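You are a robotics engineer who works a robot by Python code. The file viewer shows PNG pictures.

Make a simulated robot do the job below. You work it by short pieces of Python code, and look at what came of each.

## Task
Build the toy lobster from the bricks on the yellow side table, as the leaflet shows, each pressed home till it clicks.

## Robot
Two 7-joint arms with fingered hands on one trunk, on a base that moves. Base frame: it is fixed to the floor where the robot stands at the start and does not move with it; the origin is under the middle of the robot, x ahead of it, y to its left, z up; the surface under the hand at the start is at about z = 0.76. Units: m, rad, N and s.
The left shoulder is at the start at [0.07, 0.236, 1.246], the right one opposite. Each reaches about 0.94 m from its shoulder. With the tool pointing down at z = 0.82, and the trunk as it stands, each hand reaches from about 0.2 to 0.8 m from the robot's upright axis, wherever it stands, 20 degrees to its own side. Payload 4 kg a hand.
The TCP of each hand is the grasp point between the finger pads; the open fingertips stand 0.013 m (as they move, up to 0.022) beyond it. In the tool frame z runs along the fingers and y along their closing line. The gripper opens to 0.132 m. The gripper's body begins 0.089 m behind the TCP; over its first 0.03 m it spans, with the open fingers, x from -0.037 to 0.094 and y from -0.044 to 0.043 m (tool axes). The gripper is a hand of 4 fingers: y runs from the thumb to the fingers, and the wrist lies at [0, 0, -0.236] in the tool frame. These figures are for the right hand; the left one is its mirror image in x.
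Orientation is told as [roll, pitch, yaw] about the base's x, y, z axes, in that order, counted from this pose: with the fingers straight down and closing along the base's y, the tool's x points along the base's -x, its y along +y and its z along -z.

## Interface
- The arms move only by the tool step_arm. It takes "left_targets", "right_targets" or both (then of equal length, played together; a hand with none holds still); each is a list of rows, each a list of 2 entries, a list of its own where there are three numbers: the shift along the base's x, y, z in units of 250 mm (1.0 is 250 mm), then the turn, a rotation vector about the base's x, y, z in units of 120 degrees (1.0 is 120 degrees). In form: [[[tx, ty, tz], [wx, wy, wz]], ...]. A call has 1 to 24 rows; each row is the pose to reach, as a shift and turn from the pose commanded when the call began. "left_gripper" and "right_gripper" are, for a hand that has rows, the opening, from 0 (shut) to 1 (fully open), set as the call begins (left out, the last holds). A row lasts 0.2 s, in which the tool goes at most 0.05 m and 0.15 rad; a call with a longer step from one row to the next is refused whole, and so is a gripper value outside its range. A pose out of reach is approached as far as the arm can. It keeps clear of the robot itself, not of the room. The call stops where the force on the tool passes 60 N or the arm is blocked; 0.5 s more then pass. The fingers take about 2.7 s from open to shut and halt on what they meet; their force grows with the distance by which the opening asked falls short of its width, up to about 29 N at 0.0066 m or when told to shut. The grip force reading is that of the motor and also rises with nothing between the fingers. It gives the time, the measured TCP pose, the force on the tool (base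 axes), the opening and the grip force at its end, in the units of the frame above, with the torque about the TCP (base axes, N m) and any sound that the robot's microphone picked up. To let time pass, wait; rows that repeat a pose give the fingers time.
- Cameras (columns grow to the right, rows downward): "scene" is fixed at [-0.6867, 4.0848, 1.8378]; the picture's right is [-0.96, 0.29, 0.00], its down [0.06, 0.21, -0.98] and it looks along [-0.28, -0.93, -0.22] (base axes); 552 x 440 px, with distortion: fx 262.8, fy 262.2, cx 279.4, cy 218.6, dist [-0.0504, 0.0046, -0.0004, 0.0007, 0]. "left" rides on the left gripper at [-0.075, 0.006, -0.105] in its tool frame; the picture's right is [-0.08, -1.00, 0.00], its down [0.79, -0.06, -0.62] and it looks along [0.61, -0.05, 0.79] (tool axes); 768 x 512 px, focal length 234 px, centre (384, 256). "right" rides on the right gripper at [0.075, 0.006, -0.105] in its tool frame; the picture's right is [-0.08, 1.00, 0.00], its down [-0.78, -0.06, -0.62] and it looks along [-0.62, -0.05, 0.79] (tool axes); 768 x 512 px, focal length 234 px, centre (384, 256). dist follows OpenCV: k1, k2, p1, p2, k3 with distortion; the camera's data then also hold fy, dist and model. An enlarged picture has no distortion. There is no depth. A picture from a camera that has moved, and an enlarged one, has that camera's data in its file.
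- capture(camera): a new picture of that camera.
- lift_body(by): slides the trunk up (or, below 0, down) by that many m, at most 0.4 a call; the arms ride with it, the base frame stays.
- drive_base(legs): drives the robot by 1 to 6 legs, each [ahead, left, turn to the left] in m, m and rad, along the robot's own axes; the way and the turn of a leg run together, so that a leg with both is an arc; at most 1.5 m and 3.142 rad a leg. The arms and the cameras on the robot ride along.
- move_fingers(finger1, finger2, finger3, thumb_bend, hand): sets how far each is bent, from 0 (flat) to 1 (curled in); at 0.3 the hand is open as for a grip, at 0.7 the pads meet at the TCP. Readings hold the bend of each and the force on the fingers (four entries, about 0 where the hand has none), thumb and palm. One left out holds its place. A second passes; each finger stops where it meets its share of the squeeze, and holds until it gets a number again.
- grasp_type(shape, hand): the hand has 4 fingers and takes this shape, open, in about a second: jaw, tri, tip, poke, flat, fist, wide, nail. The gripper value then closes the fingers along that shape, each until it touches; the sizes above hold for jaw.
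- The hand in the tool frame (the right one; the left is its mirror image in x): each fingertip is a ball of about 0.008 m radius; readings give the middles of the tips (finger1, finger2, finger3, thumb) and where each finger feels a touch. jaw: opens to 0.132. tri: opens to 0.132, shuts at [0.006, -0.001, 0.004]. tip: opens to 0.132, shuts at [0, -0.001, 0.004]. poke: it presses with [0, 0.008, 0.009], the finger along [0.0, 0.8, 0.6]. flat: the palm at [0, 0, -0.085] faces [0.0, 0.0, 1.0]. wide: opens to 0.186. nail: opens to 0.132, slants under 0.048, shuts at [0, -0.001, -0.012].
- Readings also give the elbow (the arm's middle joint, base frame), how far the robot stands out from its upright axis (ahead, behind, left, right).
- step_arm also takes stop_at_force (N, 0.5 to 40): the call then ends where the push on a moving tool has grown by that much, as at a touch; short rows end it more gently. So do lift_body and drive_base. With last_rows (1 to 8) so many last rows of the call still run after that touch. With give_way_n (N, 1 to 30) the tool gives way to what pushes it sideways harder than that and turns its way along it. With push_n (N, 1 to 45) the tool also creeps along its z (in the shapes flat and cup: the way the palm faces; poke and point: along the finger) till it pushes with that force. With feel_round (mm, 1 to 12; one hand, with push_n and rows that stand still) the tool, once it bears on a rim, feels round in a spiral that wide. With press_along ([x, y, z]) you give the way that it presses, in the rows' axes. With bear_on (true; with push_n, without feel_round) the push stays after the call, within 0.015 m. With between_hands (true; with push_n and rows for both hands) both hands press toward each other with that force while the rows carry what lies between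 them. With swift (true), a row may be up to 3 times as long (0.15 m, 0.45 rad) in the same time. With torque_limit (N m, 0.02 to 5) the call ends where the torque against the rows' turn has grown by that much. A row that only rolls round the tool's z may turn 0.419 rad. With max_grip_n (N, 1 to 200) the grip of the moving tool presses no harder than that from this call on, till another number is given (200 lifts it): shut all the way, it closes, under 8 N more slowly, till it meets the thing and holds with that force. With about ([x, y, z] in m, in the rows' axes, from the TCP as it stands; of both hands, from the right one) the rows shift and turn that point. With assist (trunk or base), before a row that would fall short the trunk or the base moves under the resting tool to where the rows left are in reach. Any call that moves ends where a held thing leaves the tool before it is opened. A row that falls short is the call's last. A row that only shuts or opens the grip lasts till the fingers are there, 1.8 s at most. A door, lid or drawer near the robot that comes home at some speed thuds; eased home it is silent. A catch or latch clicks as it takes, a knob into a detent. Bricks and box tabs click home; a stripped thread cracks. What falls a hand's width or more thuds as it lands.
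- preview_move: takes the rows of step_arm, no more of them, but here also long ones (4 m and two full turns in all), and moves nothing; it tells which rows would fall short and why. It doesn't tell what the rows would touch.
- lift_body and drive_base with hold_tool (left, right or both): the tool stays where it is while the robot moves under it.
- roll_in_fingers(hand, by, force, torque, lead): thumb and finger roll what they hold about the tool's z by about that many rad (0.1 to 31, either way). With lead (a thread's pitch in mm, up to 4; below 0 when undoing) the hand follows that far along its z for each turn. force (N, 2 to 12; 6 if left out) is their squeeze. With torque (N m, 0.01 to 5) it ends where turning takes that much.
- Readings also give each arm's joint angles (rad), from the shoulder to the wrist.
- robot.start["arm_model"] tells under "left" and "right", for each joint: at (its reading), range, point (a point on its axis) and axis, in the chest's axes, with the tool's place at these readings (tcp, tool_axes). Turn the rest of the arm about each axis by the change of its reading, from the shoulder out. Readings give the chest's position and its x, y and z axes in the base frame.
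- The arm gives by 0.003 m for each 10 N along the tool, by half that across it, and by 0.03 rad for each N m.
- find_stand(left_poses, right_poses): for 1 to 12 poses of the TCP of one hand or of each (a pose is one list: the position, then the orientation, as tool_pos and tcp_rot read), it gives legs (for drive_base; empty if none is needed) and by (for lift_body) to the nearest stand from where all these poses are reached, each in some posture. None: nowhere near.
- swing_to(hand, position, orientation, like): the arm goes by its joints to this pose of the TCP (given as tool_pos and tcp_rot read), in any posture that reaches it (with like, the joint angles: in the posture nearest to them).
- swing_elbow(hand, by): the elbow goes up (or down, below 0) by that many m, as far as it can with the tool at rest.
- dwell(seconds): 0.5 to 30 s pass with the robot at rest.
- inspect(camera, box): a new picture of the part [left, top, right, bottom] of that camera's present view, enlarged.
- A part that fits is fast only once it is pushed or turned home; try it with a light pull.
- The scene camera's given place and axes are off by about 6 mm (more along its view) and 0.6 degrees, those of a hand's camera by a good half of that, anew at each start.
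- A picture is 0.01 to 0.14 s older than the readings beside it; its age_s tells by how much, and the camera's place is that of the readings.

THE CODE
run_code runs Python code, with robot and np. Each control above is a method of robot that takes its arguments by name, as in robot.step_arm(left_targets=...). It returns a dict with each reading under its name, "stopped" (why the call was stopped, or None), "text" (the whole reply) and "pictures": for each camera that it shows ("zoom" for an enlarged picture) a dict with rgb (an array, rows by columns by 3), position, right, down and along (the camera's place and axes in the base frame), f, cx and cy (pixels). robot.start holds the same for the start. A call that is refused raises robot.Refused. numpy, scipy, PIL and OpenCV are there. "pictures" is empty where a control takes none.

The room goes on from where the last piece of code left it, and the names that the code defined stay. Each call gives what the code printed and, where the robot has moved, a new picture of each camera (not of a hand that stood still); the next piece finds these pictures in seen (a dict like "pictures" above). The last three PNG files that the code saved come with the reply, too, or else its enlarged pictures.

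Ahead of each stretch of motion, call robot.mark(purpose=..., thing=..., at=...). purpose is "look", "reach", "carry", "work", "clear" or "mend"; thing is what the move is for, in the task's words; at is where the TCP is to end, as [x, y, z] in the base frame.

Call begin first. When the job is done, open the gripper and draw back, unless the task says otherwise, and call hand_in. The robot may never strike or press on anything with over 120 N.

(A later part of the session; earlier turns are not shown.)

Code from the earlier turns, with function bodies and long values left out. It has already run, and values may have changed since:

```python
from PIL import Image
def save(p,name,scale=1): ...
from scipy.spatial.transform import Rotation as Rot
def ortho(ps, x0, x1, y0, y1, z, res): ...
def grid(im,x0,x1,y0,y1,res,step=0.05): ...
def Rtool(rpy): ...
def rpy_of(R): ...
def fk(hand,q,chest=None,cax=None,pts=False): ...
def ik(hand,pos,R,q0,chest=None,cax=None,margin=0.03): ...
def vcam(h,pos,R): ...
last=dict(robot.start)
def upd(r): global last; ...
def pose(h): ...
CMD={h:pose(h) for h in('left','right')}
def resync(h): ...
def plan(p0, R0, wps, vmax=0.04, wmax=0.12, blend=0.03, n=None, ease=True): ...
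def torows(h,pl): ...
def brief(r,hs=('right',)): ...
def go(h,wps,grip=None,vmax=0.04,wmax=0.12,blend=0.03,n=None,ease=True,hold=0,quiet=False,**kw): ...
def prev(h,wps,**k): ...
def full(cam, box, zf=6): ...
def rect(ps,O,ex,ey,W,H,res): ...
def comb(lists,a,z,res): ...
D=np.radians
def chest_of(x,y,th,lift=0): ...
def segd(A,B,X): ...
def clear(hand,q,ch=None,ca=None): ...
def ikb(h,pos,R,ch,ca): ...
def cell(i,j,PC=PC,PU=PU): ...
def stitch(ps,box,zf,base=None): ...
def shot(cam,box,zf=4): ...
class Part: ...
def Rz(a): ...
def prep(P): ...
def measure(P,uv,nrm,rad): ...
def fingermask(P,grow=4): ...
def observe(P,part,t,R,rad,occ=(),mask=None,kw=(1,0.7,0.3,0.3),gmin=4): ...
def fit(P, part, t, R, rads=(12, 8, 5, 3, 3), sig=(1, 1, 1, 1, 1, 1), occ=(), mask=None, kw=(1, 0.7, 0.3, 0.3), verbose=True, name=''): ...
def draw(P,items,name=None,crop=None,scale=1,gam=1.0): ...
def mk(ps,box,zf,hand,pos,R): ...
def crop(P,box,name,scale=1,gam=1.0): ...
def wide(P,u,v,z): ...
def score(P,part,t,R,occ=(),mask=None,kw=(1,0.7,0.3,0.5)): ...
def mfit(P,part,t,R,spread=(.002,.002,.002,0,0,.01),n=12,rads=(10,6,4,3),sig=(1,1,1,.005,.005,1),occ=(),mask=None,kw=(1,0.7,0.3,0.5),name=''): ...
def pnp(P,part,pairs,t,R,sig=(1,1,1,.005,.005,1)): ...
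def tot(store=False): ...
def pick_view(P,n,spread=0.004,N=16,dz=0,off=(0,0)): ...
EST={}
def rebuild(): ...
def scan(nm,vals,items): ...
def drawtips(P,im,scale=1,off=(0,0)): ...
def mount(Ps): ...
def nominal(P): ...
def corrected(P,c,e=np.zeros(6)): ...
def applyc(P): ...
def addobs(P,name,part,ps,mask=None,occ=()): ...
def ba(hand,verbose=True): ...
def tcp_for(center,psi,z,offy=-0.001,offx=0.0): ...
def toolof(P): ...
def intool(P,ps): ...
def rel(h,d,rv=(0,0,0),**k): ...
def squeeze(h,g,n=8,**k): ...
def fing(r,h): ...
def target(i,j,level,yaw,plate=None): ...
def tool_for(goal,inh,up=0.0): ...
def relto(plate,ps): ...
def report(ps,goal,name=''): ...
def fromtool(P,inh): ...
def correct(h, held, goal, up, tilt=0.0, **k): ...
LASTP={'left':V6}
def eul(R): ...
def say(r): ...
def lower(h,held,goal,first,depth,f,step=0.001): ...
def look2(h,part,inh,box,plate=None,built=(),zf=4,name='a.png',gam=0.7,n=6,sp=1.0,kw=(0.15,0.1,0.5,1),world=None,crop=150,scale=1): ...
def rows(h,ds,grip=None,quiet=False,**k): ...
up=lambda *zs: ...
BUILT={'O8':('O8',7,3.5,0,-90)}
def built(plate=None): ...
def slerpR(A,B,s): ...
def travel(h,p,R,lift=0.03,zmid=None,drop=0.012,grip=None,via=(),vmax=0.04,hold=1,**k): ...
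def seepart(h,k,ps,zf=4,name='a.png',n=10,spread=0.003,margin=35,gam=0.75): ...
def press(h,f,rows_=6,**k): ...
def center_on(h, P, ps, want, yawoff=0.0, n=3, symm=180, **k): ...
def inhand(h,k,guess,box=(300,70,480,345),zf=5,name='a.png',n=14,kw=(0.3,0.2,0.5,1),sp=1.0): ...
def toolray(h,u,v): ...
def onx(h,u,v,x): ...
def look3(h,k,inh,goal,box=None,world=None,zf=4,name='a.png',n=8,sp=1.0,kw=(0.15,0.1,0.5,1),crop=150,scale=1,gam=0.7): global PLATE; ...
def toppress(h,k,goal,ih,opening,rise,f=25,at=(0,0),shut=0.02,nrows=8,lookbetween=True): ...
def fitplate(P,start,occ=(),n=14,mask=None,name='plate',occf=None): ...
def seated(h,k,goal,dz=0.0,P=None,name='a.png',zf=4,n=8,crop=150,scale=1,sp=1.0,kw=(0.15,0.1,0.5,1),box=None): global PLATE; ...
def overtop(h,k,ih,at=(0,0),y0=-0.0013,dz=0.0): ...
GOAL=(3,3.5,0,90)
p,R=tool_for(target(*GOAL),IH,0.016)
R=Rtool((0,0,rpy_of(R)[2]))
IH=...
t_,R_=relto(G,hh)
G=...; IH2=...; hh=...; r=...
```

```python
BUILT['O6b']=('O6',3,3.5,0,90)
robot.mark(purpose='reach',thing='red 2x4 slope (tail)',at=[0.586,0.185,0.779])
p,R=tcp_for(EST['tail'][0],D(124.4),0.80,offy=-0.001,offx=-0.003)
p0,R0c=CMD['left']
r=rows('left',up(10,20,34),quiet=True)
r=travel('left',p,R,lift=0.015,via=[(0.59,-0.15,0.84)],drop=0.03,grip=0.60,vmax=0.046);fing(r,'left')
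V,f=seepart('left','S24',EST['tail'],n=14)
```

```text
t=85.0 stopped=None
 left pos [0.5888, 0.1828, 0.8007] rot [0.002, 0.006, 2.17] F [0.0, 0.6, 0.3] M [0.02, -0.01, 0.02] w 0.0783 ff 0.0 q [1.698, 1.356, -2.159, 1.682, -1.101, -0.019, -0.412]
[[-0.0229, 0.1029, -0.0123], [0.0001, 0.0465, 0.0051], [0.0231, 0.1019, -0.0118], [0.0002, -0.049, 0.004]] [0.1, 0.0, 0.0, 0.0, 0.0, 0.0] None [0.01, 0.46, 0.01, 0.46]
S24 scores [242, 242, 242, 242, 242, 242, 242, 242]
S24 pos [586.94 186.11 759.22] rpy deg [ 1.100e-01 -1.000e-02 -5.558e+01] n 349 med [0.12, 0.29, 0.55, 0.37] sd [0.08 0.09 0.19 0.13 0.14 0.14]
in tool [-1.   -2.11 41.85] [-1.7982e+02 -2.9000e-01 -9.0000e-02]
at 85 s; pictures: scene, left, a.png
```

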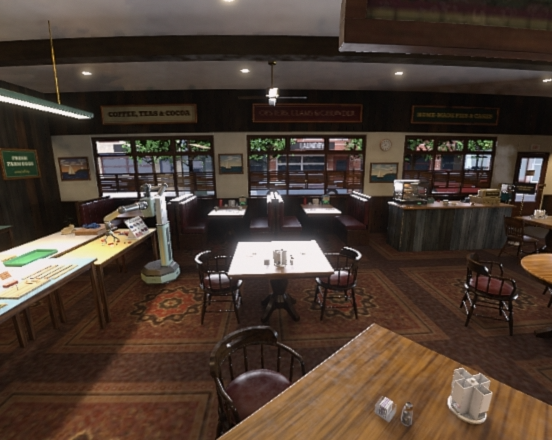

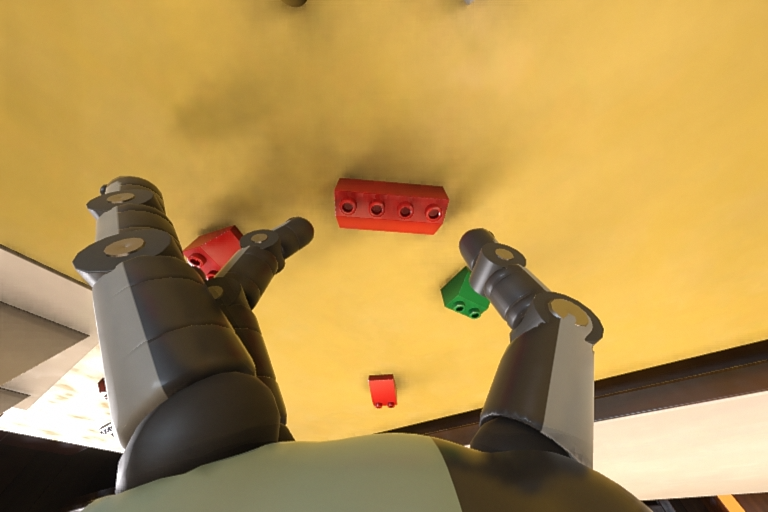

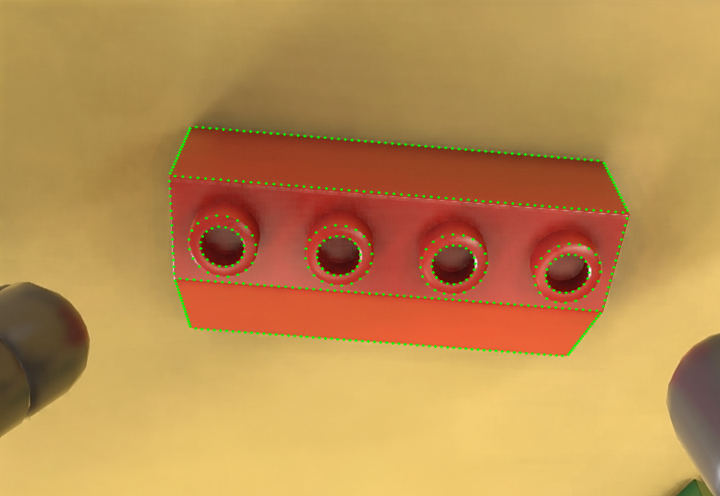

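```python
r=center_on('left',V,f,(0.003,-0.001,0.0185))
r=squeeze('left',0.0,20)
robot.mark(purpose='carry',thing='red 2x4 slope (tail)',at=[0.527,-0.481,0.785])
r=rel('left',[0,0,0.035],vmax=0.012);fing(r,'left')
IH=inhand('left','S24',(np.array([0.003,-0.001,0.0185]),np.diag([1.,-1,-1])),box=(290,180,500,290),kw=(1,0.5,0.5,1),sp=1.5)
```

```text
shift [ -1.25   3.71 -23.36] turn [0.29 0.11 0.09]
t=86.8 stopped=None
 left pos [0.5866, 0.1836, 0.7775] rot [-0.002, -0.001, 2.171] F [-0.2, 0.1, 0.2] M [0.02, 0.02, 0.0] w 0.0783 ff 0.1 q [1.639, 1.328, -2.171, 1.653, -1.035, -0.03, -0.412]
t=88.5 stopped=None
 left pos [0.5866, 0.1837, 0.7774] rot [-0.002, -0.001, 2.171] F [-0.5, -0.2, 0.4] M [-0.01, 0.01, 0.04] w 0.059 ff 19.6 q [1.639, 1.328, -2.171, 1.651, -1.035, -0.03, -0.412]
[-0.0003, 0.0352, -0.0042] [-0.0003, -0.0395, -0.0027] [0.0, 19.4, 0.0, 0.0, 19.5, 0.0] ['left_touch: [-, [-0.0002, 0.0303, -0.0049], -, [-0.0001, -0.0339, -0.0015]]']
t=90.0 stopped=None
 left pos [0.5858, 0.1837, 0.8115] rot [-0.002, -0.001, 2.173] F [0.0, 0.4, -0.1] M [-0.02, 0.01, -0.01] w 0.0584 ff 19.9 q [1.705, 1.377, -2.124, 1.705, -1.147, -0.033, -0.408]
[[-0.0234, 0.078, 0.0038], [-0.0001, 0.0351, -0.0055], [0.0227, 0.0777, 0.0043], [-0.0003, -0.0395, -0.0027]] [0.0, 19.4, 0.0, 0.0, 19.5, 0.1] [None, [-0.0003, 0.0303, -0.0053], None, [0.0005, -0.0346, -0.0026]] [0.26, 0.56, 0.26, 0.42]
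held scores [215, 215, 215, 215, 197, 181, 163, 111]
held pos [587.46 185.14 798.59] rpy deg [  1.7   -3.37 -55.71] n 330 med [0.2, 0.24, 0.59, 0.36] sd [0.08 0.07 0.12 0.15 0.17 0.14]
in tool [ 1.29 -2.86 13.95] [-1.7857e+02  3.3700e+00  6.0000e-02]
at 90 s; pictures: scene, left, a.png
```

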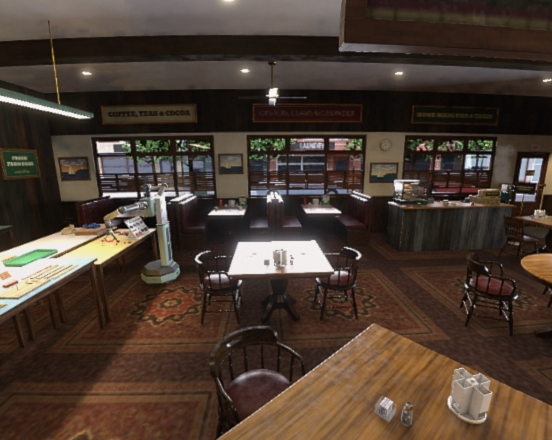

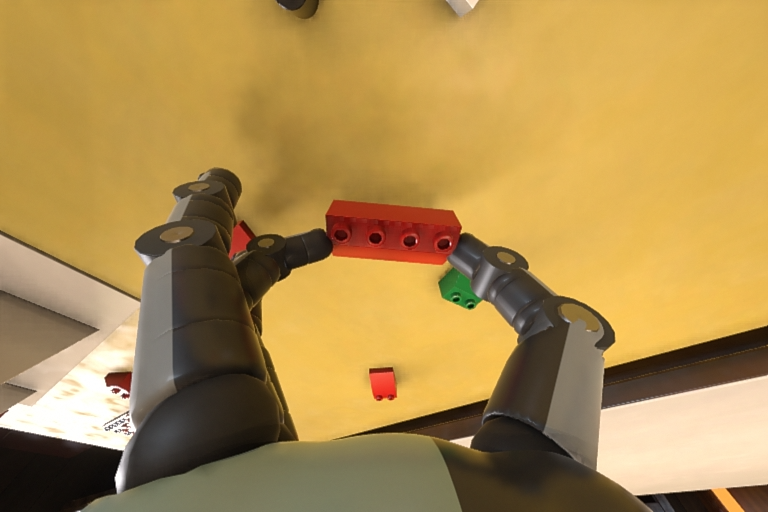

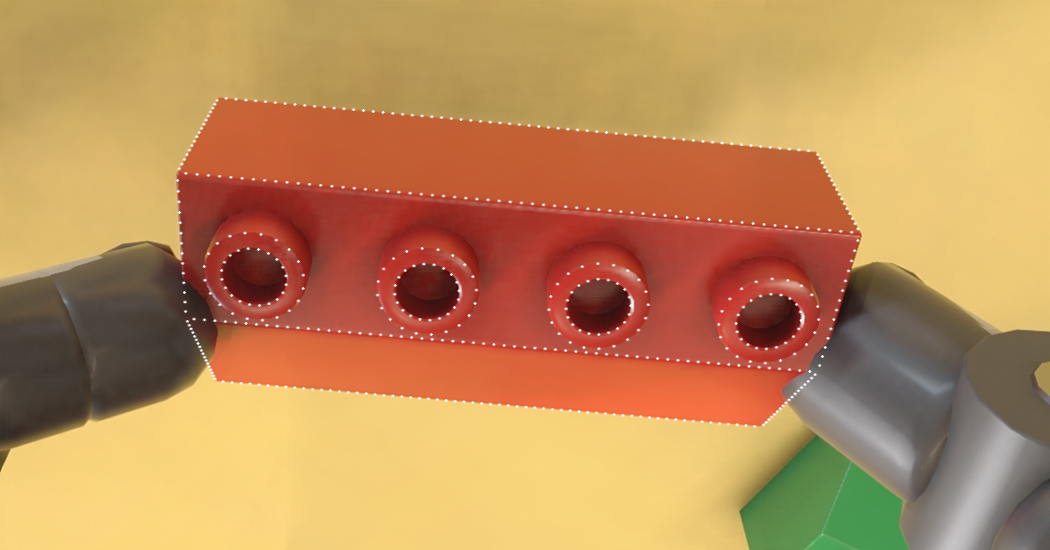

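```python
GOAL=(0.5,3.5,0,180)
p,R=tool_for(target(*GOAL),IH,0.020);print(p,rpy_of(R))
r=travel('left',p,R,lift=0.02,via=[(0.59,-0.15,0.85)],drop=0.025,vmax=0.04);fing(r,'left');print(r['left_elbow'])
hh,G,IH=look3('left','S24',IH,GOAL,kw=(1,0.5,0.5,1),sp=2,n=12)
```

```text
[ 0.52420844 -0.48243772  0.79982291] [ 0.02654772 -0.05731676  1.31064396]
t=95.4 stopped=None
 left pos [0.5241, -0.4806, 0.807] rot [0.023, -0.042, 1.308] F [0.5, 0.1, -0.7] M [0.03, 0.01, -0.01] w 0.0583 ff 19.9 q [1.342, -0.38, -1.688, 0.667, -1.431, -0.11, -0.532]
[[-0.0234, 0.078, 0.0038], [-0.0001, 0.0351, -0.0055], [0.0227, 0.0777, 0.0043], [-0.0003, -0.0395, -0.0027]] [0.0, 18.8, 0.1, 0.1, 18.8, 0.0] [None, [0.0, 0.03, -0.0052], None, [-0.0004, -0.0333, -0.0024]] [0.26, 0.56, 0.26, 0.42]
[0.4345, -0.2352, 1.1773]
held scores [222, 222, 222, 222, 222, 222, 222, 222]
held pos [ 525.78 -480.07  793.09] rpy deg [-3.0000e-02 -8.6000e-01 -1.0533e+02] n 325 med [0.17, 0.58, 0.61, 0.47] sd [0.08 0.1  0.15 0.17 0.24 0.17]
plate scores [(613, 0.4), (613, 0.4)]
plate pos [ 547.79 -406.33  759.74] rpy deg [ 5.00e-02 -4.00e-02  7.51e+01] n 1096 med [1.4, None, 0.34, 0.41] sd [0.03 0.02 0.09 0.12 0.1  0.03]
in tool [ 1.5  -2.95 13.54] [-178.76    3.27    0.21]
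 off in goal axes mm [-3.1  -2.34 27.  ] turn deg [ 0.02 -0.9  -0.43] | world mm [-1.45  3.58 27.  ]
at 95 s; pictures: scene, left, a.png
```

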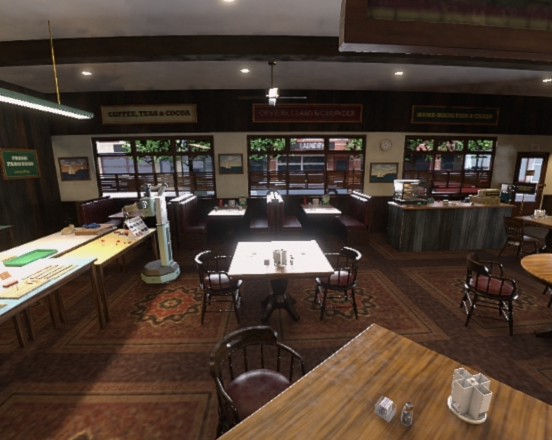

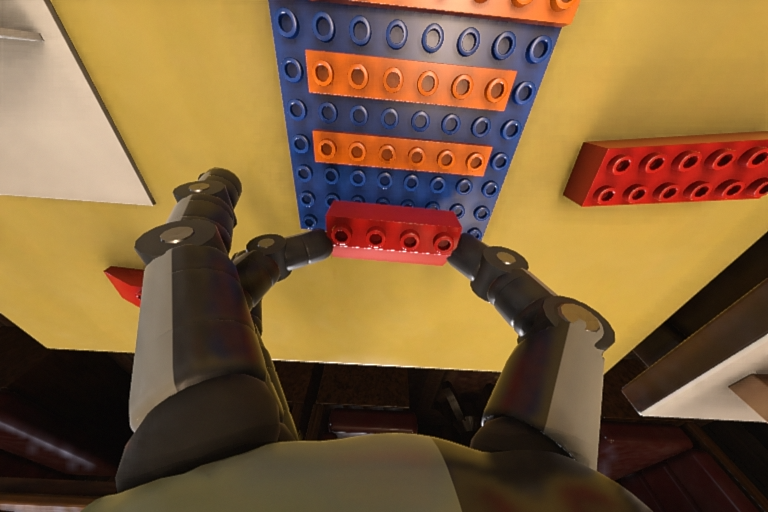

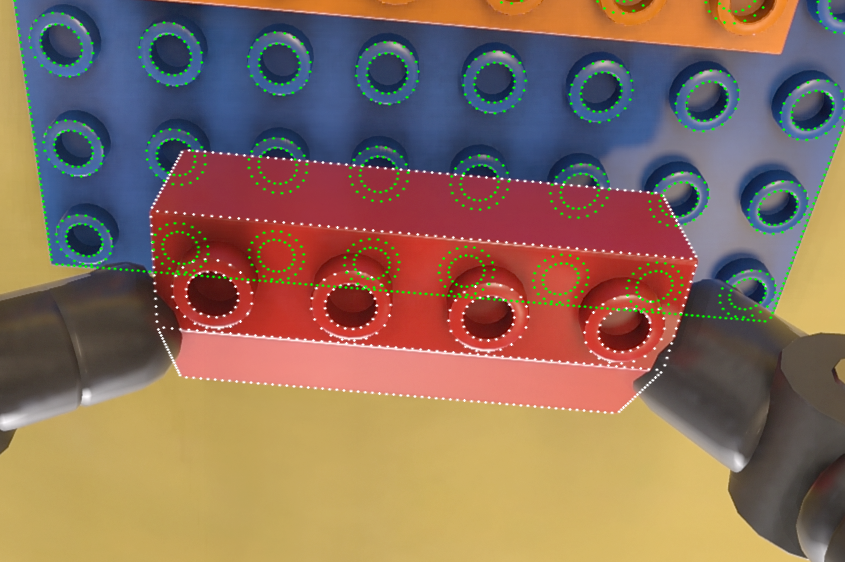

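```python
resync('left');p0,R0c=CMD['left']
def corr_pose(h,held,goal,up_,tilt=1.0):
    rv=Rot.from_matrix(goal[1]@held[1].T).as_rotvec();rv[:2]*=tilt
    dR=Rot.from_rotvec(rv).as_matrix();tp_=toolof(LASTP[h])[0]
    d=goal[0]+[0,0,up_]+dR@(tp_-held[0])-tp_
    return CMD[h][0]+d,dR@CMD[h][1]
for u in(0.007,-0.01):
    print(prev('left',[corr_pose('left',hh,G,u)]))
ch=np.array(last['chest position']);ca=np.array(last['chest axes']).T
q0=np.array(last['left_joint angles']);print(fk('left',q0,ch,ca)[0],fk('left',q0,ch,ca.T)[0],last['left_tool_pos'],last['chest position'],last['trunk travel left (down, up)'])
p,R=corr_pose('left',hh,G,-0.008)
for st in[(0.054,-0.218,-0.242),(0.054-0.01,-0.218-0.04,-0.242),(0.054,-0.258,-0.242),(0.054,-0.25,-0.29)]:
    c_,a_=chest_of(*st);q,e=ik('left',p,R,np.array([1.45,-0.2,-1.95,1.0,-1.2,0.1,-0.3]),c_,a_);q2,e2=ik('right',np.array([.684,-.479,.778]),Rtool((0,0,D(-6))),np.array([1.5,0,-2.2,0.8,-1,0.4,0.8]),c_,a_);print(st,np.round(q,2),round(e,4),np.round(q2,2),round(e2,4))
```

```text
left hand would fall short: row 2, 3 (row 2: joint 2, 5 at its end (1 is at the shoulder); short by 0.009 m and 0.017 rad; the last pose is in reach with the trunk moved by -0.05 m; with assist the robot looks for a place from which the rows are in reach)
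left fingertips at the last pose, as now bent (base frame): [[0.454, -0.442, 0.786], [0.49, -0.476, 0.792], [0.443, -0.486, 0.783], [0.563, -0.494, 0.787]]
left hand would fall short: row 2, 3 (row 2: joint 2, 5 at its end (1 is at the shoulder); short by 0.019 m and 0.017 rad; the last pose is in reach with the trunk moved by -0.1 m; with assist the robot looks for a place from which the rows are in reach)
left fingertips at the last pose, as now bent (base frame): [[0.454, -0.442, 0.769], [0.49, -0.476, 0.775], [0.443, -0.486, 0.766], [0.563, -0.494, 0.77]]
[ 0.52207698 -0.47870787  0.80676483] [ 0.59160272 -0.22983302  0.80979838] [0.5241, -0.4806, 0.807] [0.0573, -0.2201, 1.2493] [-0.728, 0.212]
(0.054, -0.218, -0.242) [ 1.22 -0.37 -1.53  0.6  -1.43 -0.34 -0.63] 0.0117 [ 1.49 -0.06 -2.32  0.64 -1.    0.52  0.74] 0.0
(0.044, -0.258, -0.242) [ 1.43 -0.31 -2.01  0.87 -1.24  0.15 -0.35] 0.0 [ 1.46 -0.18 -2.43  0.52 -0.96  0.63  0.82] 0.0001
(0.054, -0.258, -0.242) [ 1.43 -0.3  -2.    0.92 -1.24  0.12 -0.32] 0.0 [ 1.48 -0.12 -2.31  0.62 -1.02  0.51  0.79] 0.0
(0.054, -0.25, -0.29) [ 1.43 -0.25 -1.99  0.96 -1.24  0.11 -0.29] 0.0 [ 1.46 -0.22 -2.46  0.52 -0.95  0.66  0.82] 0.0001
at 95 s; pictures: scene
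```

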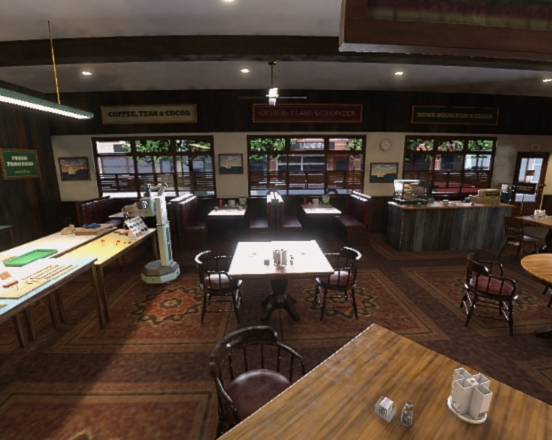

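```python
Q=shot('right',[390,0,630,160],3);save(Q,'a.png',1.5)
print('corner',wide(Q,463,45,0.7595))
im=ortho([Q],-0.3,0.45,-0.8,0.0,0.0,0.001);im=np.clip((im/255.)**0.5*255,0,255).astype(np.uint8)
Image.fromarray(grid(im,-0.3,0.45,-0.8,0.0,0.001,0.1)).save('b.png')
Sx=robot.inspect(camera='scene',box=[120,220,200,300])['pictures']['zoom'];Image.fromarray(np.clip((Sx['rgb']/255.)**0.6*255,0,255).astype(np.uint8)).resize((1100,880)).save('c.png')
```

```text
corner [ 0.10094522 -0.58247079  0.7595    ]
at 95 s; pictures: a.png, b.png, c.png
```

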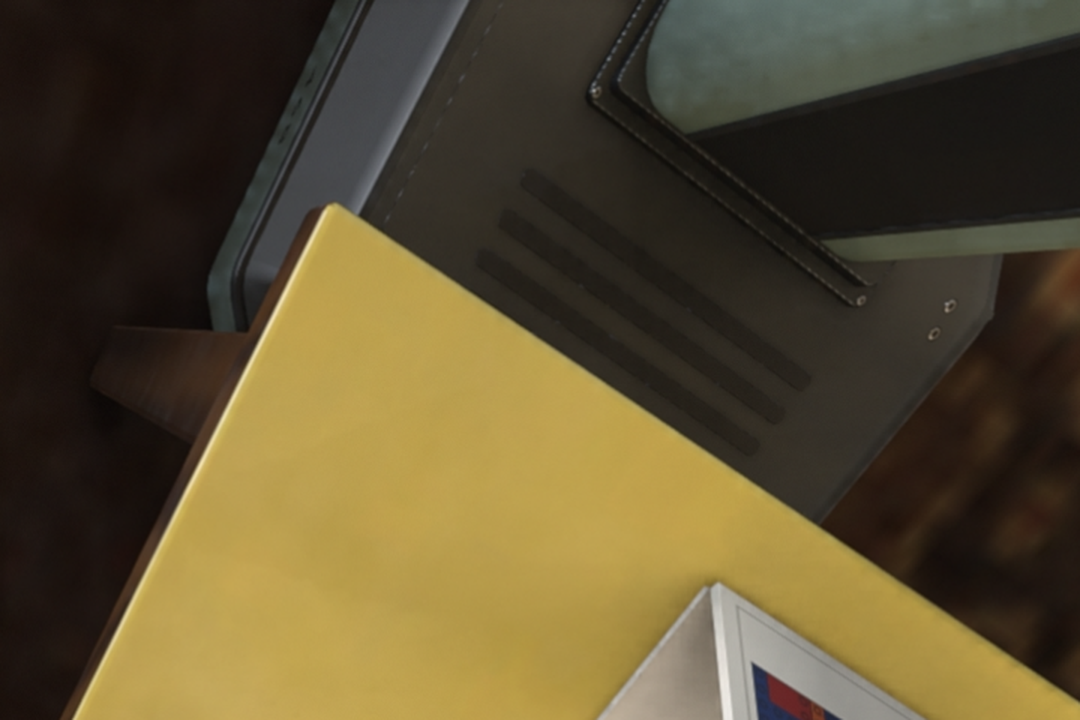

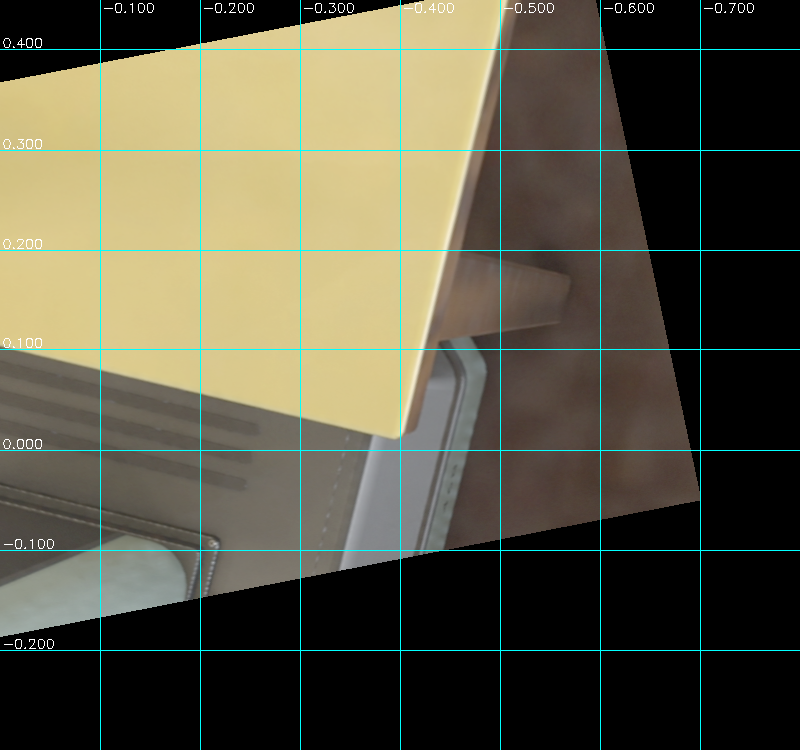

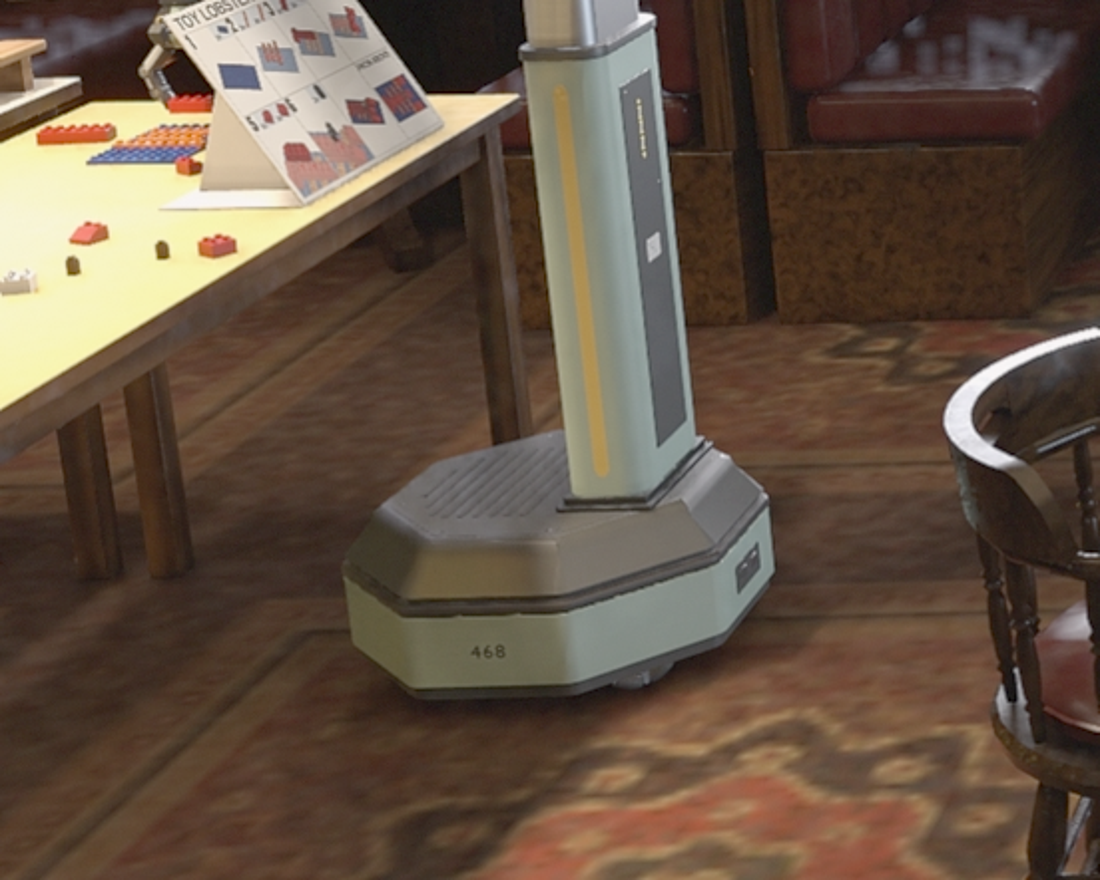

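```python
for st in[(0.054,-0.218,-0.242,-0.05),(0.054,-0.218,-0.242,-0.09),(0.054,-0.218,-0.32,0),(0.054,-0.218,-0.32,-0.05),(0.054,-0.218,-0.30,-0.06),(0.07,-0.218,-0.32,-0.04),(0.07,-0.215,-0.35,0)]:
    c_,a_=chest_of(*st);out=[]
    for h,pp,RR,q0 in(('left',p,R,[1.45,-0.2,-1.95,1.0,-1.2,0.1,-0.3]),('right',np.array([.684,-.479,.778]),Rtool((0,0,D(-6))),[1.5,0,-2.2,0.8,-1,0.4,0.8]),('right',np.array([.3,-.515,.765]),Rtool((0,0,D(163))),[1.5,.9,-2.1,2.3,-1.1,-.4,-1.8]),('right',np.array([.476,-.243,.765]),Rtool((0,0,D(45))),[1.45,0,-1.95,1.5,-1.2,-.1,.6])):
        q,e=ik(h,pp,RR,np.array(q0),c_,a_);out.append('%s e%.3f c%.3f'%(np.round(q[[1,3,4]],2),e,clear(h,q,c_,a_)))
    print(st,*out,sep=' | ')
```

```text
(0.054, -0.218, -0.242, -0.05) | [-0.37  0.73 -1.44] e0.006 c0.070 | [ 0.    0.77 -1.08] e0.000 c0.125 | [ 0.91  2.4  -1.2 ] e0.000 c0.035 | [-0.05  1.61 -1.26] e0.000 c0.053
(0.054, -0.218, -0.242, -0.09) | [-0.37  0.82 -1.44] e0.003 c0.061 | [ 0.03  0.84 -1.13] e0.000 c0.109 | [ 0.93  2.48 -1.27] e0.000 c0.035 | [-0.03  1.66 -1.31] e0.000 c0.052
(0.054, -0.218, -0.32, 0) | [-0.33  0.79 -1.25] e0.000 c0.118 | [-0.26  0.38 -0.94] e0.001 c0.105 | [ 0.78  2.23 -1.11] e0.000 c0.035 | [-0.16  1.44 -1.19] e0.000 c0.053
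(0.054, -0.218, -0.32, -0.05) | [-0.28  0.91 -1.32] e0.000 c0.095 | [-0.18  0.59 -1.02] e0.000 c0.105 | [ 0.8   2.35 -1.2 ] e0.000 c0.035 | [-0.14  1.53 -1.26] e0.000 c0.052
(0.054, -0.218, -0.3, -0.06) | [-0.31  0.89 -1.33] e0.000 c0.089 | [-0.12  0.65 -1.07] e0.000 c0.107 | [ 0.83  2.38 -1.22] e0.000 c0.035 | [-0.11  1.56 -1.27] e0.000 c0.052
(0.07, -0.218, -0.32, -0.04) | [-0.28  0.96 -1.31] e0.000 c0.102 | [-0.1   0.71 -1.06] e0.000 c0.125 | [ 0.82  2.37 -1.18] e0.000 c0.035 | [-0.13  1.58 -1.25] e0.000 c0.053
(0.07, -0.215, -0.35, 0) | [-0.27  0.91 -1.25] e0.000 c0.123 | [-0.22  0.54 -0.94] e0.000 c0.126 | [ 0.78  2.25 -1.11] e0.000 c0.035 | [-0.17  1.48 -1.19] e0.000 c0.053
at 95 s; pictures: none, as the robot has not moved
```

```python
r=upd(robot.drive_base(legs=[[0.016,0.010,-0.10]],hold_tool='left'));brief(r,('left','right'));print(r['robot x, y, heading'],r['text'].split('\n')[-1]);fing(r,'left')
resync('left');resync('right')
hh,G,IH=look3('left','S24',IH,GOAL,kw=(1,0.5,0.5,1),sp=1,n=6)
print(prev('left',[corr_pose('left',hh,G,-0.012)]))
```

```text
t=97.1 stopped=None
 left pos [0.5239, -0.4803, 0.8056] rot [0.022, -0.045, 1.303] F [-0.7, -1.0, -0.7] M [0.03, -0.02, -0.01] w 0.0583 ff 19.8 q [1.326, -0.202, -1.623, 0.93, -1.473, -0.187, -0.356]
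 right pos [0.1987, -0.6843, 1.1052] rot [0.007, 0.0, 0.168] F [1.0, 0.7, -0.8] M [0.0, 0.01, 0.01] w 0.132 ff 0.1 q [0.456, 2.274, -0.164, 2.494, -1.223, 0.654, 0.302]
[0.0729, -0.2099, -0.348] chest axes: [[0.9405, -0.3397, -0.0028], [0.3397, 0.9405, 0.0021], [0.0019, -0.003, 1.0]]
[[-0.0234, 0.078, 0.0038], [-0.0001, 0.0351, -0.0055], [0.0227, 0.0777, 0.0043], [-0.0003, -0.0395, -0.0027]] [0.0, 18.8, 0.0, 0.0, 18.8, 0.0] [None, [-0.0001, 0.0305, -0.0054], None, [0.0, -0.0342, -0.002]] [0.26, 0.56, 0.26, 0.42]
held scores [222, 222, 222, 222, 222, 222]
held pos [ 525.93 -480.5   793.42] rpy deg [-4.0000e-02 -6.8000e-01 -1.0557e+02] n 325 med [0.2, 0.56, 0.5, 0.46] sd [0.09 0.1  0.16 0.17 0.24 0.17]
plate scores [(626, 0.4), (321, 1.36)]
plate pos [ 548.87 -407.    759.71] rpy deg [ 8.000e-02 -4.000e-02  7.506e+01] n 1113 med [1.44, None, 0.34, 0.39] sd [0.03 0.02 0.09 0.12 0.1  0.03]
in tool [ 1.5  -2.95 13.57] [-178.73    3.28    0.22]
 off in goal axes mm [-3.1  -3.26 27.36] turn deg [ 0.04 -0.72 -0.63] | world mm [-2.32  3.81 27.36]
every row is in reach
left fingertips at the last pose, as now bent (base frame): [[0.456, -0.442, 0.766], [0.492, -0.476, 0.773], [0.444, -0.487, 0.764], [0.564, -0.494, 0.768]]
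at 97 s; pictures: scene, right, a.png
```

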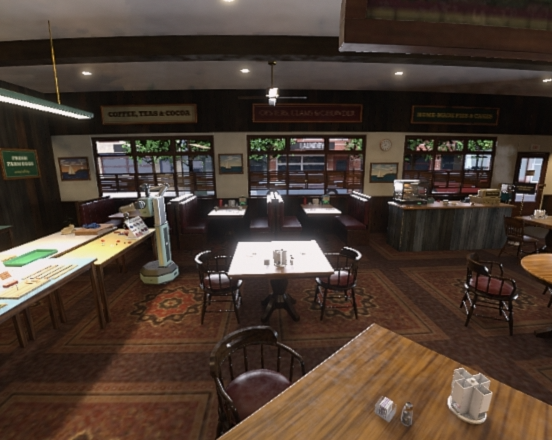

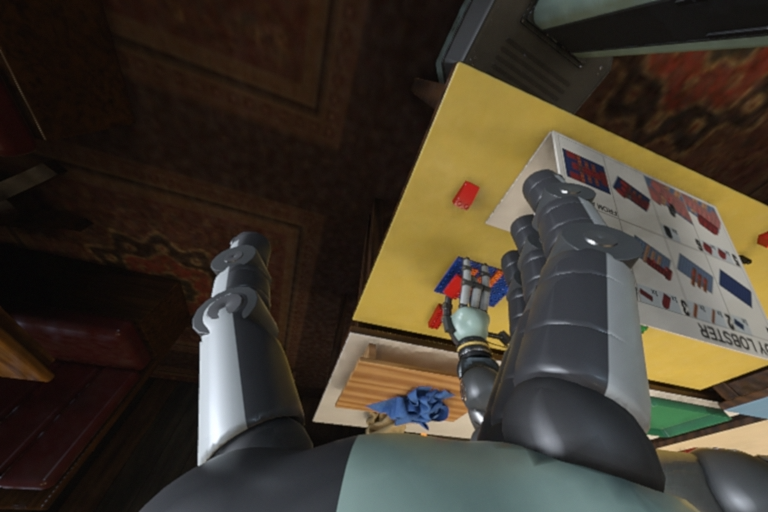

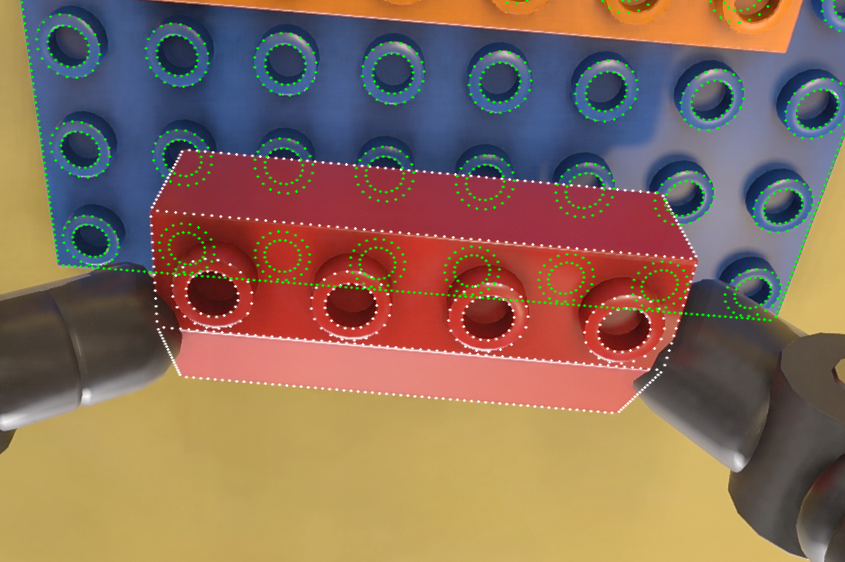

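```python
r=correct('left',hh,G,0.013,tilt=1.0,n=3,hold=1)
hh,G,IH=look3('left','S24',IH,GOAL,kw=(1,0.5,0.5,1),sp=1,n=6)
```

```text
shift mm [  2.27  -4.   -14.35] turn deg [ 0.71 -0.15  0.63]
t=98.1 stopped=None
 left pos [0.5237, -0.4838, 0.7922] rot [0.025, -0.054, 1.312] F [-0.1, -0.4, -0.4] M [0.01, -0.03, 0.03] w 0.0583 ff 20.1 q [1.344, -0.244, -1.73, 0.869, -1.408, -0.101, -0.356]
held scores [225, 225, 225, 225, 225, 128]
held pos [ 526.61 -483.72  779.33] rpy deg [-6.0000e-02 -1.7000e-01 -1.0489e+02] n 328 med [0.16, 0.49, 0.51, 0.36] sd [0.09 0.1  0.16 0.17 0.24 0.16]
plate scores [(557, 0.44), (83, 0.87)]
plate pos [ 548.04 -406.57  759.55] rpy deg [ 0.1   0.   75.16] n 1034 med [1.8, None, 0.32, 0.51] sd [0.03 0.02 0.08 0.11 0.08 0.02]
in tool [ 1.48 -2.95 13.56] [-178.68    3.28    0.18]
 off in goal axes mm [ 0.06 -0.99 13.38] turn deg [ 0.04 -0.17 -0.05] | world mm [-0.95  0.19 13.38]
at 98 s; pictures: scene, left, a.png
```

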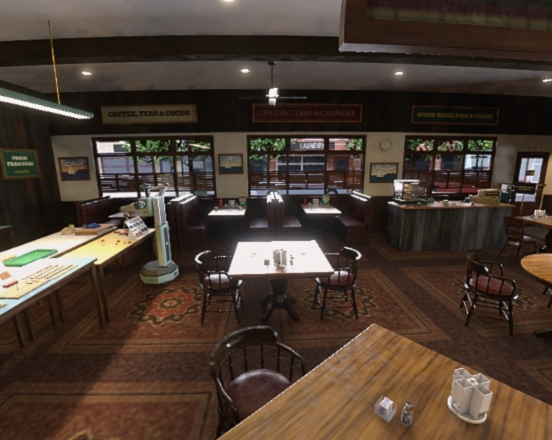

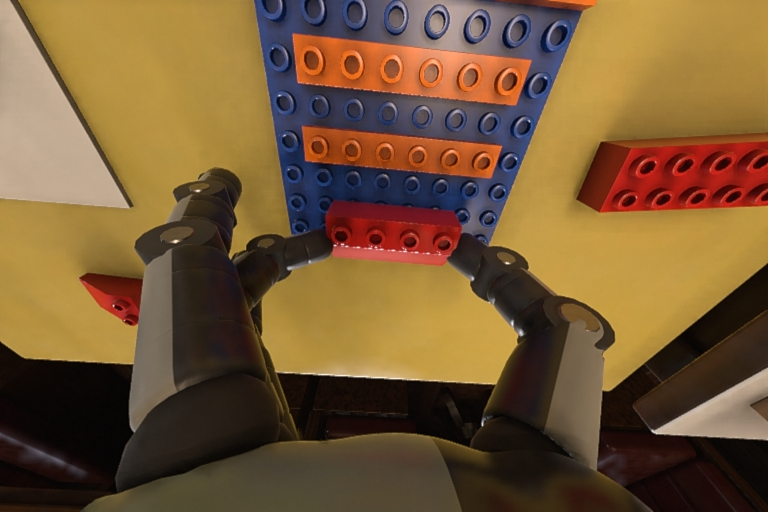

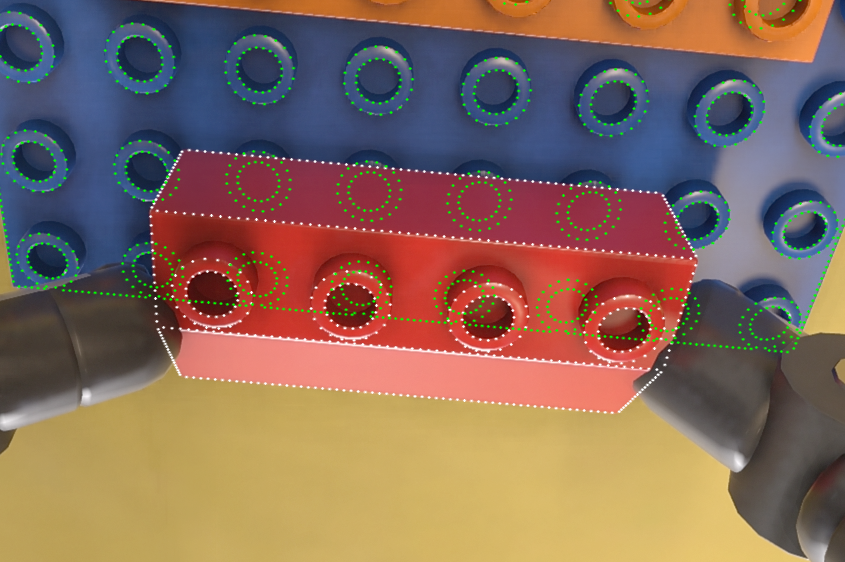

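```python
robot.mark(purpose='work',thing='red 2x4 slope (tail)',at=[0.5245,-0.484,0.779])
r=lower('left',hh,G,0.0085,-0.002,4,step=0.0015)
hh,G,IH=look3('left','S24',IH,GOAL,kw=(1,0.5,0.5,1),sp=1,n=6)
```

```text
shift [ 0.95 -0.19 -4.88] rows 8
t=100.0 stopped=stopped in row 7 (left hand): the force on the tool changed by as much as was asked; the commanded pose now lies on the row's line, as far along as the tool got
 left pos [0.527, -0.4859, 0.7823] rot [0.023, -0.054, 1.314] F [0.1, 0.0, 0.8] M [0.0, 0.02, 0.02] w 0.0581 ff 20.6 q [1.401, -0.272, -1.913, 0.885, -1.295, 0.063, -0.29]
[[-0.0234, 0.078, 0.0038], [-0.0001, 0.0351, -0.0055], [0.0227, 0.0777, 0.0043], [-0.0003, -0.0395, -0.0027]] [0.1, 19.6, 0.0, 0.0, 19.4, 0.1] [None, [-0.0001, 0.0302, -0.006], None, [0.0, -0.0334, -0.0026]] [0.26, 0.56, 0.26, 0.42]
held scores [222, 222, 222, 222, 222, 222]
held pos [ 528.88 -484.57  769.6 ] rpy deg [  -0.19   -0.13 -104.73] n 328 med [0.13, 0.52, 0.62, 0.46] sd [0.09 0.1  0.16 0.17 0.24 0.16]
plate scores [(514, 0.46), (163, 1.41), (156, 1.41), (145, 1.44)]
plate pos [ 549.26 -407.25  759.8 ] rpy deg [ 6.000e-02 -0.000e+00  7.524e+01] n 983 med [2.07, None, 0.3, 0.56] sd [0.03 0.02 0.07 0.1  0.08 0.02]
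in tool [ 1.53 -2.93 13.22] [-1.789e+02  3.220e+00 -2.000e-02]
 off in goal axes mm [-0.03 -0.01  3.4 ] turn deg [-0.13 -0.13  0.03] | world mm [0.01 0.03 3.4 ]
at 100 s; pictures: scene, left, a.png
```

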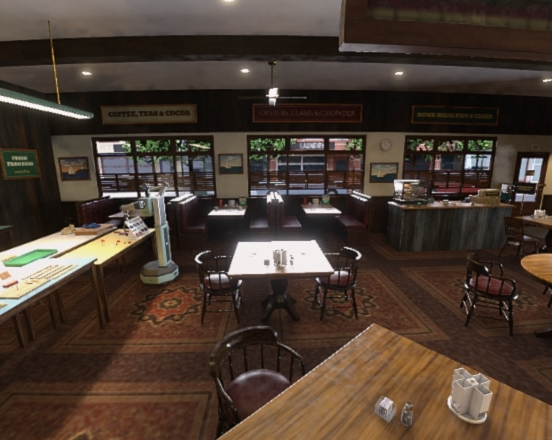

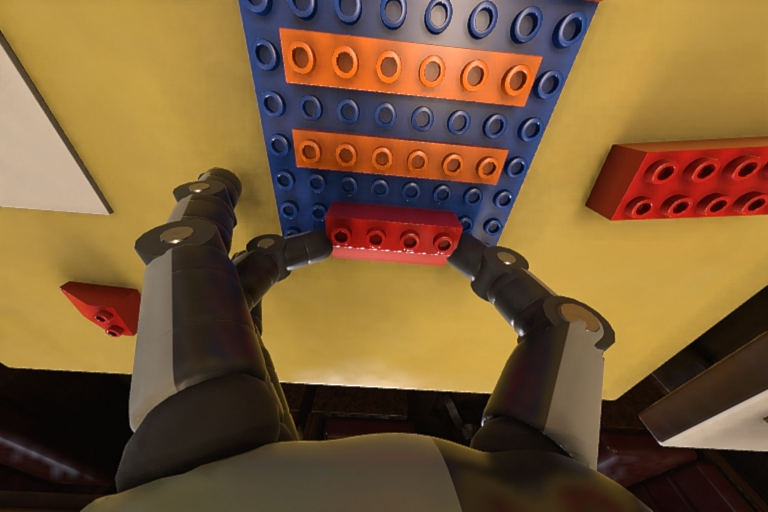

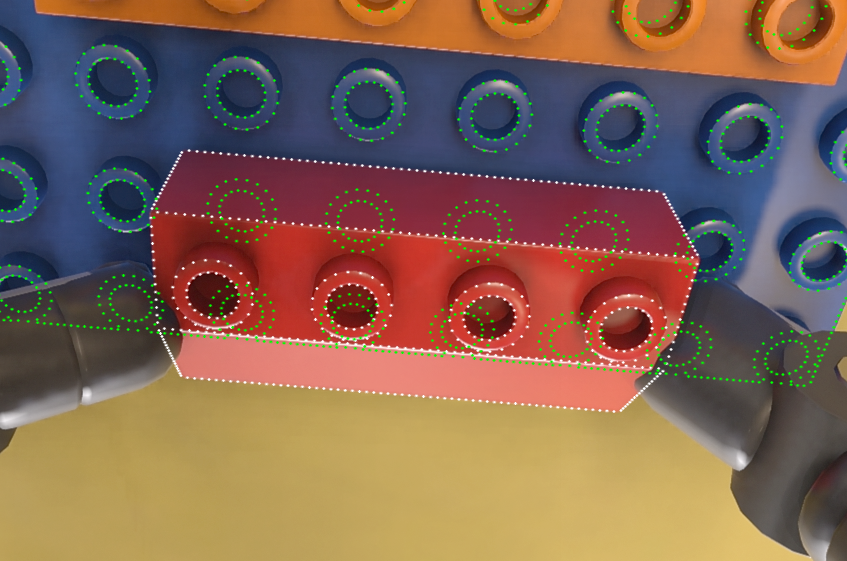

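```python
r=press('left',28,9,press_along=[0,0,-1])
hh,G,IH=seated('left','S24',GOAL,0.001,kw=(1,0.5,0.5,1),sp=1.5,n=10)
```

```text
t=102.0 stopped=None
 left pos [0.5283, -0.4844, 0.7783] rot [0.009, -0.05, 1.315] F [-0.3, 2.8, 28.2] M [-0.15, -0.3, 0.06] w 0.0553 ff 19.5 q [1.391, -0.278, -1.922, 0.869, -1.279, 0.052, -0.295]
  mean F [-0.97, 1.34, 22.06]
[[-0.0234, 0.078, 0.0038], [-0.0003, 0.0357, -0.0081], [0.0227, 0.0777, 0.0043], [0.0003, -0.0385, -0.004]] [0.0, 23.4, 0.0, 0.1, 29.8, 0.0] [None, [0.0002, 0.0305, -0.008], None, [0.0012, -0.0351, 0.0001]] [0.26, 0.56, 0.26, 0.42]
plate scores [(488, 0.42), (35, 1.73)]
plate pos [ 548.91 -407.71  760.12] rpy deg [-0.000e+00 -7.000e-02  7.525e+01] n 925 med [2.24, None, 0.29, 0.54] sd [0.03 0.02 0.07 0.1  0.08 0.02]
S24 scores [216, 216, 216, 216, 216, 216, 205, 104]
S24 pos [ 528.56 -485.07  769.23] rpy deg [   0.17    0.22 -104.64] n 319 med [0.13, 0.76, 0.56, 0.41] sd [0.08 0.1  0.15 0.16 0.23 0.16]
in tool [ 1.29 -1.59  9.73] [-1.7943e+02  2.6800e+00 -2.0000e-02]
 off in goal axes mm [-0.02  0.01  2.82] turn deg [0.17 0.15 0.11] | world mm [0.02 0.01 2.82]
at 102 s; pictures: scene, left, a.png
```

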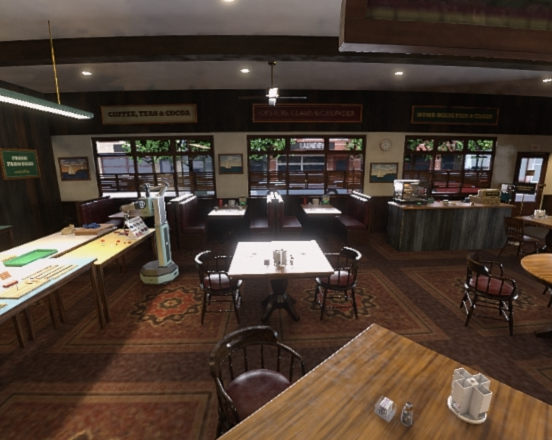

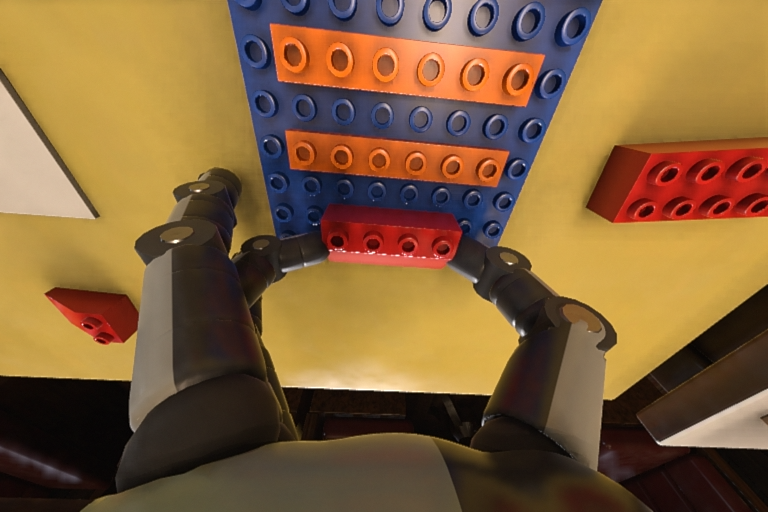

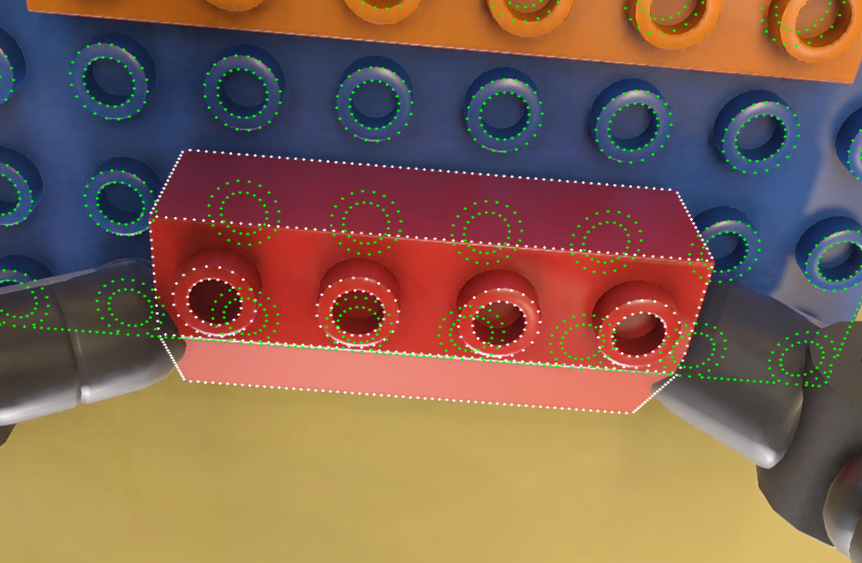

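```python
r=press('left',40,7,press_along=[0,0,-1])
hh,G,IH=seated('left','S24',GOAL,0.001,kw=(1,0.5,0.5,1),sp=1.5,n=10)
```

```text
t=103.6 stopped=None
 left pos [0.5291, -0.4855, 0.7742] rot [0.001, -0.052, 1.323] F [-1.8, 6.5, 39.8] M [-0.26, -0.54, 0.2] w 0.0538 ff 19.6 q [1.382, -0.284, -1.93, 0.852, -1.272, 0.047, -0.297]
  mean F [-1.23, 4.92, 35.65]
[[-0.0234, 0.078, 0.0038], [0.0002, 0.0365, -0.0075], [0.0227, 0.0777, 0.0043], [-0.0003, -0.0371, -0.0059]] [0.1, 23.4, 0.0, 0.0, 47.8, 0.0] [None, [-0.0003, 0.0331, -0.0081], None, [0.0023, -0.034, -0.001]] [0.26, 0.55, 0.26, 0.42]
numpy/_core/fromnumeric.py:3860: RuntimeWarning: Mean of empty slice.
  return _methods._mean(a, axis=axis, dtype=dtype,
numpy/_core/_methods.py:144: RuntimeWarning: invalid value encountered in scalar divide
  ret = ret.dtype.type(ret / rcount)
plate scores [(487, 0.4), (0, nan)]
plate pos [ 549.22 -407.77  758.97] rpy deg [7.000e-02 1.000e-02 7.531e+01] n 910 med [2.4, None, 0.3, 0.49] sd [0.03 0.02 0.07 0.1  0.07 0.02]
S24 scores [215, 215, 215, 215, 215, 215, 215, 154]
S24 pos [ 528.97 -485.2   766.67] rpy deg [ 2.330e+00 -4.000e-02 -1.046e+02] n 320 med [0.14, 0.5, 0.57, 0.5] sd [0.08 0.1  0.15 0.16 0.22 0.17]
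in tool [ 1.54 -0.43  7.63] [-177.69    2.95    0.32]
 off in goal axes mm [0.03 0.05 1.28] turn deg [ 2.39 -0.03  0.1 ] | world mm [ 0.04 -0.04  1.28]
at 104 s; pictures: scene, left, a.png
```

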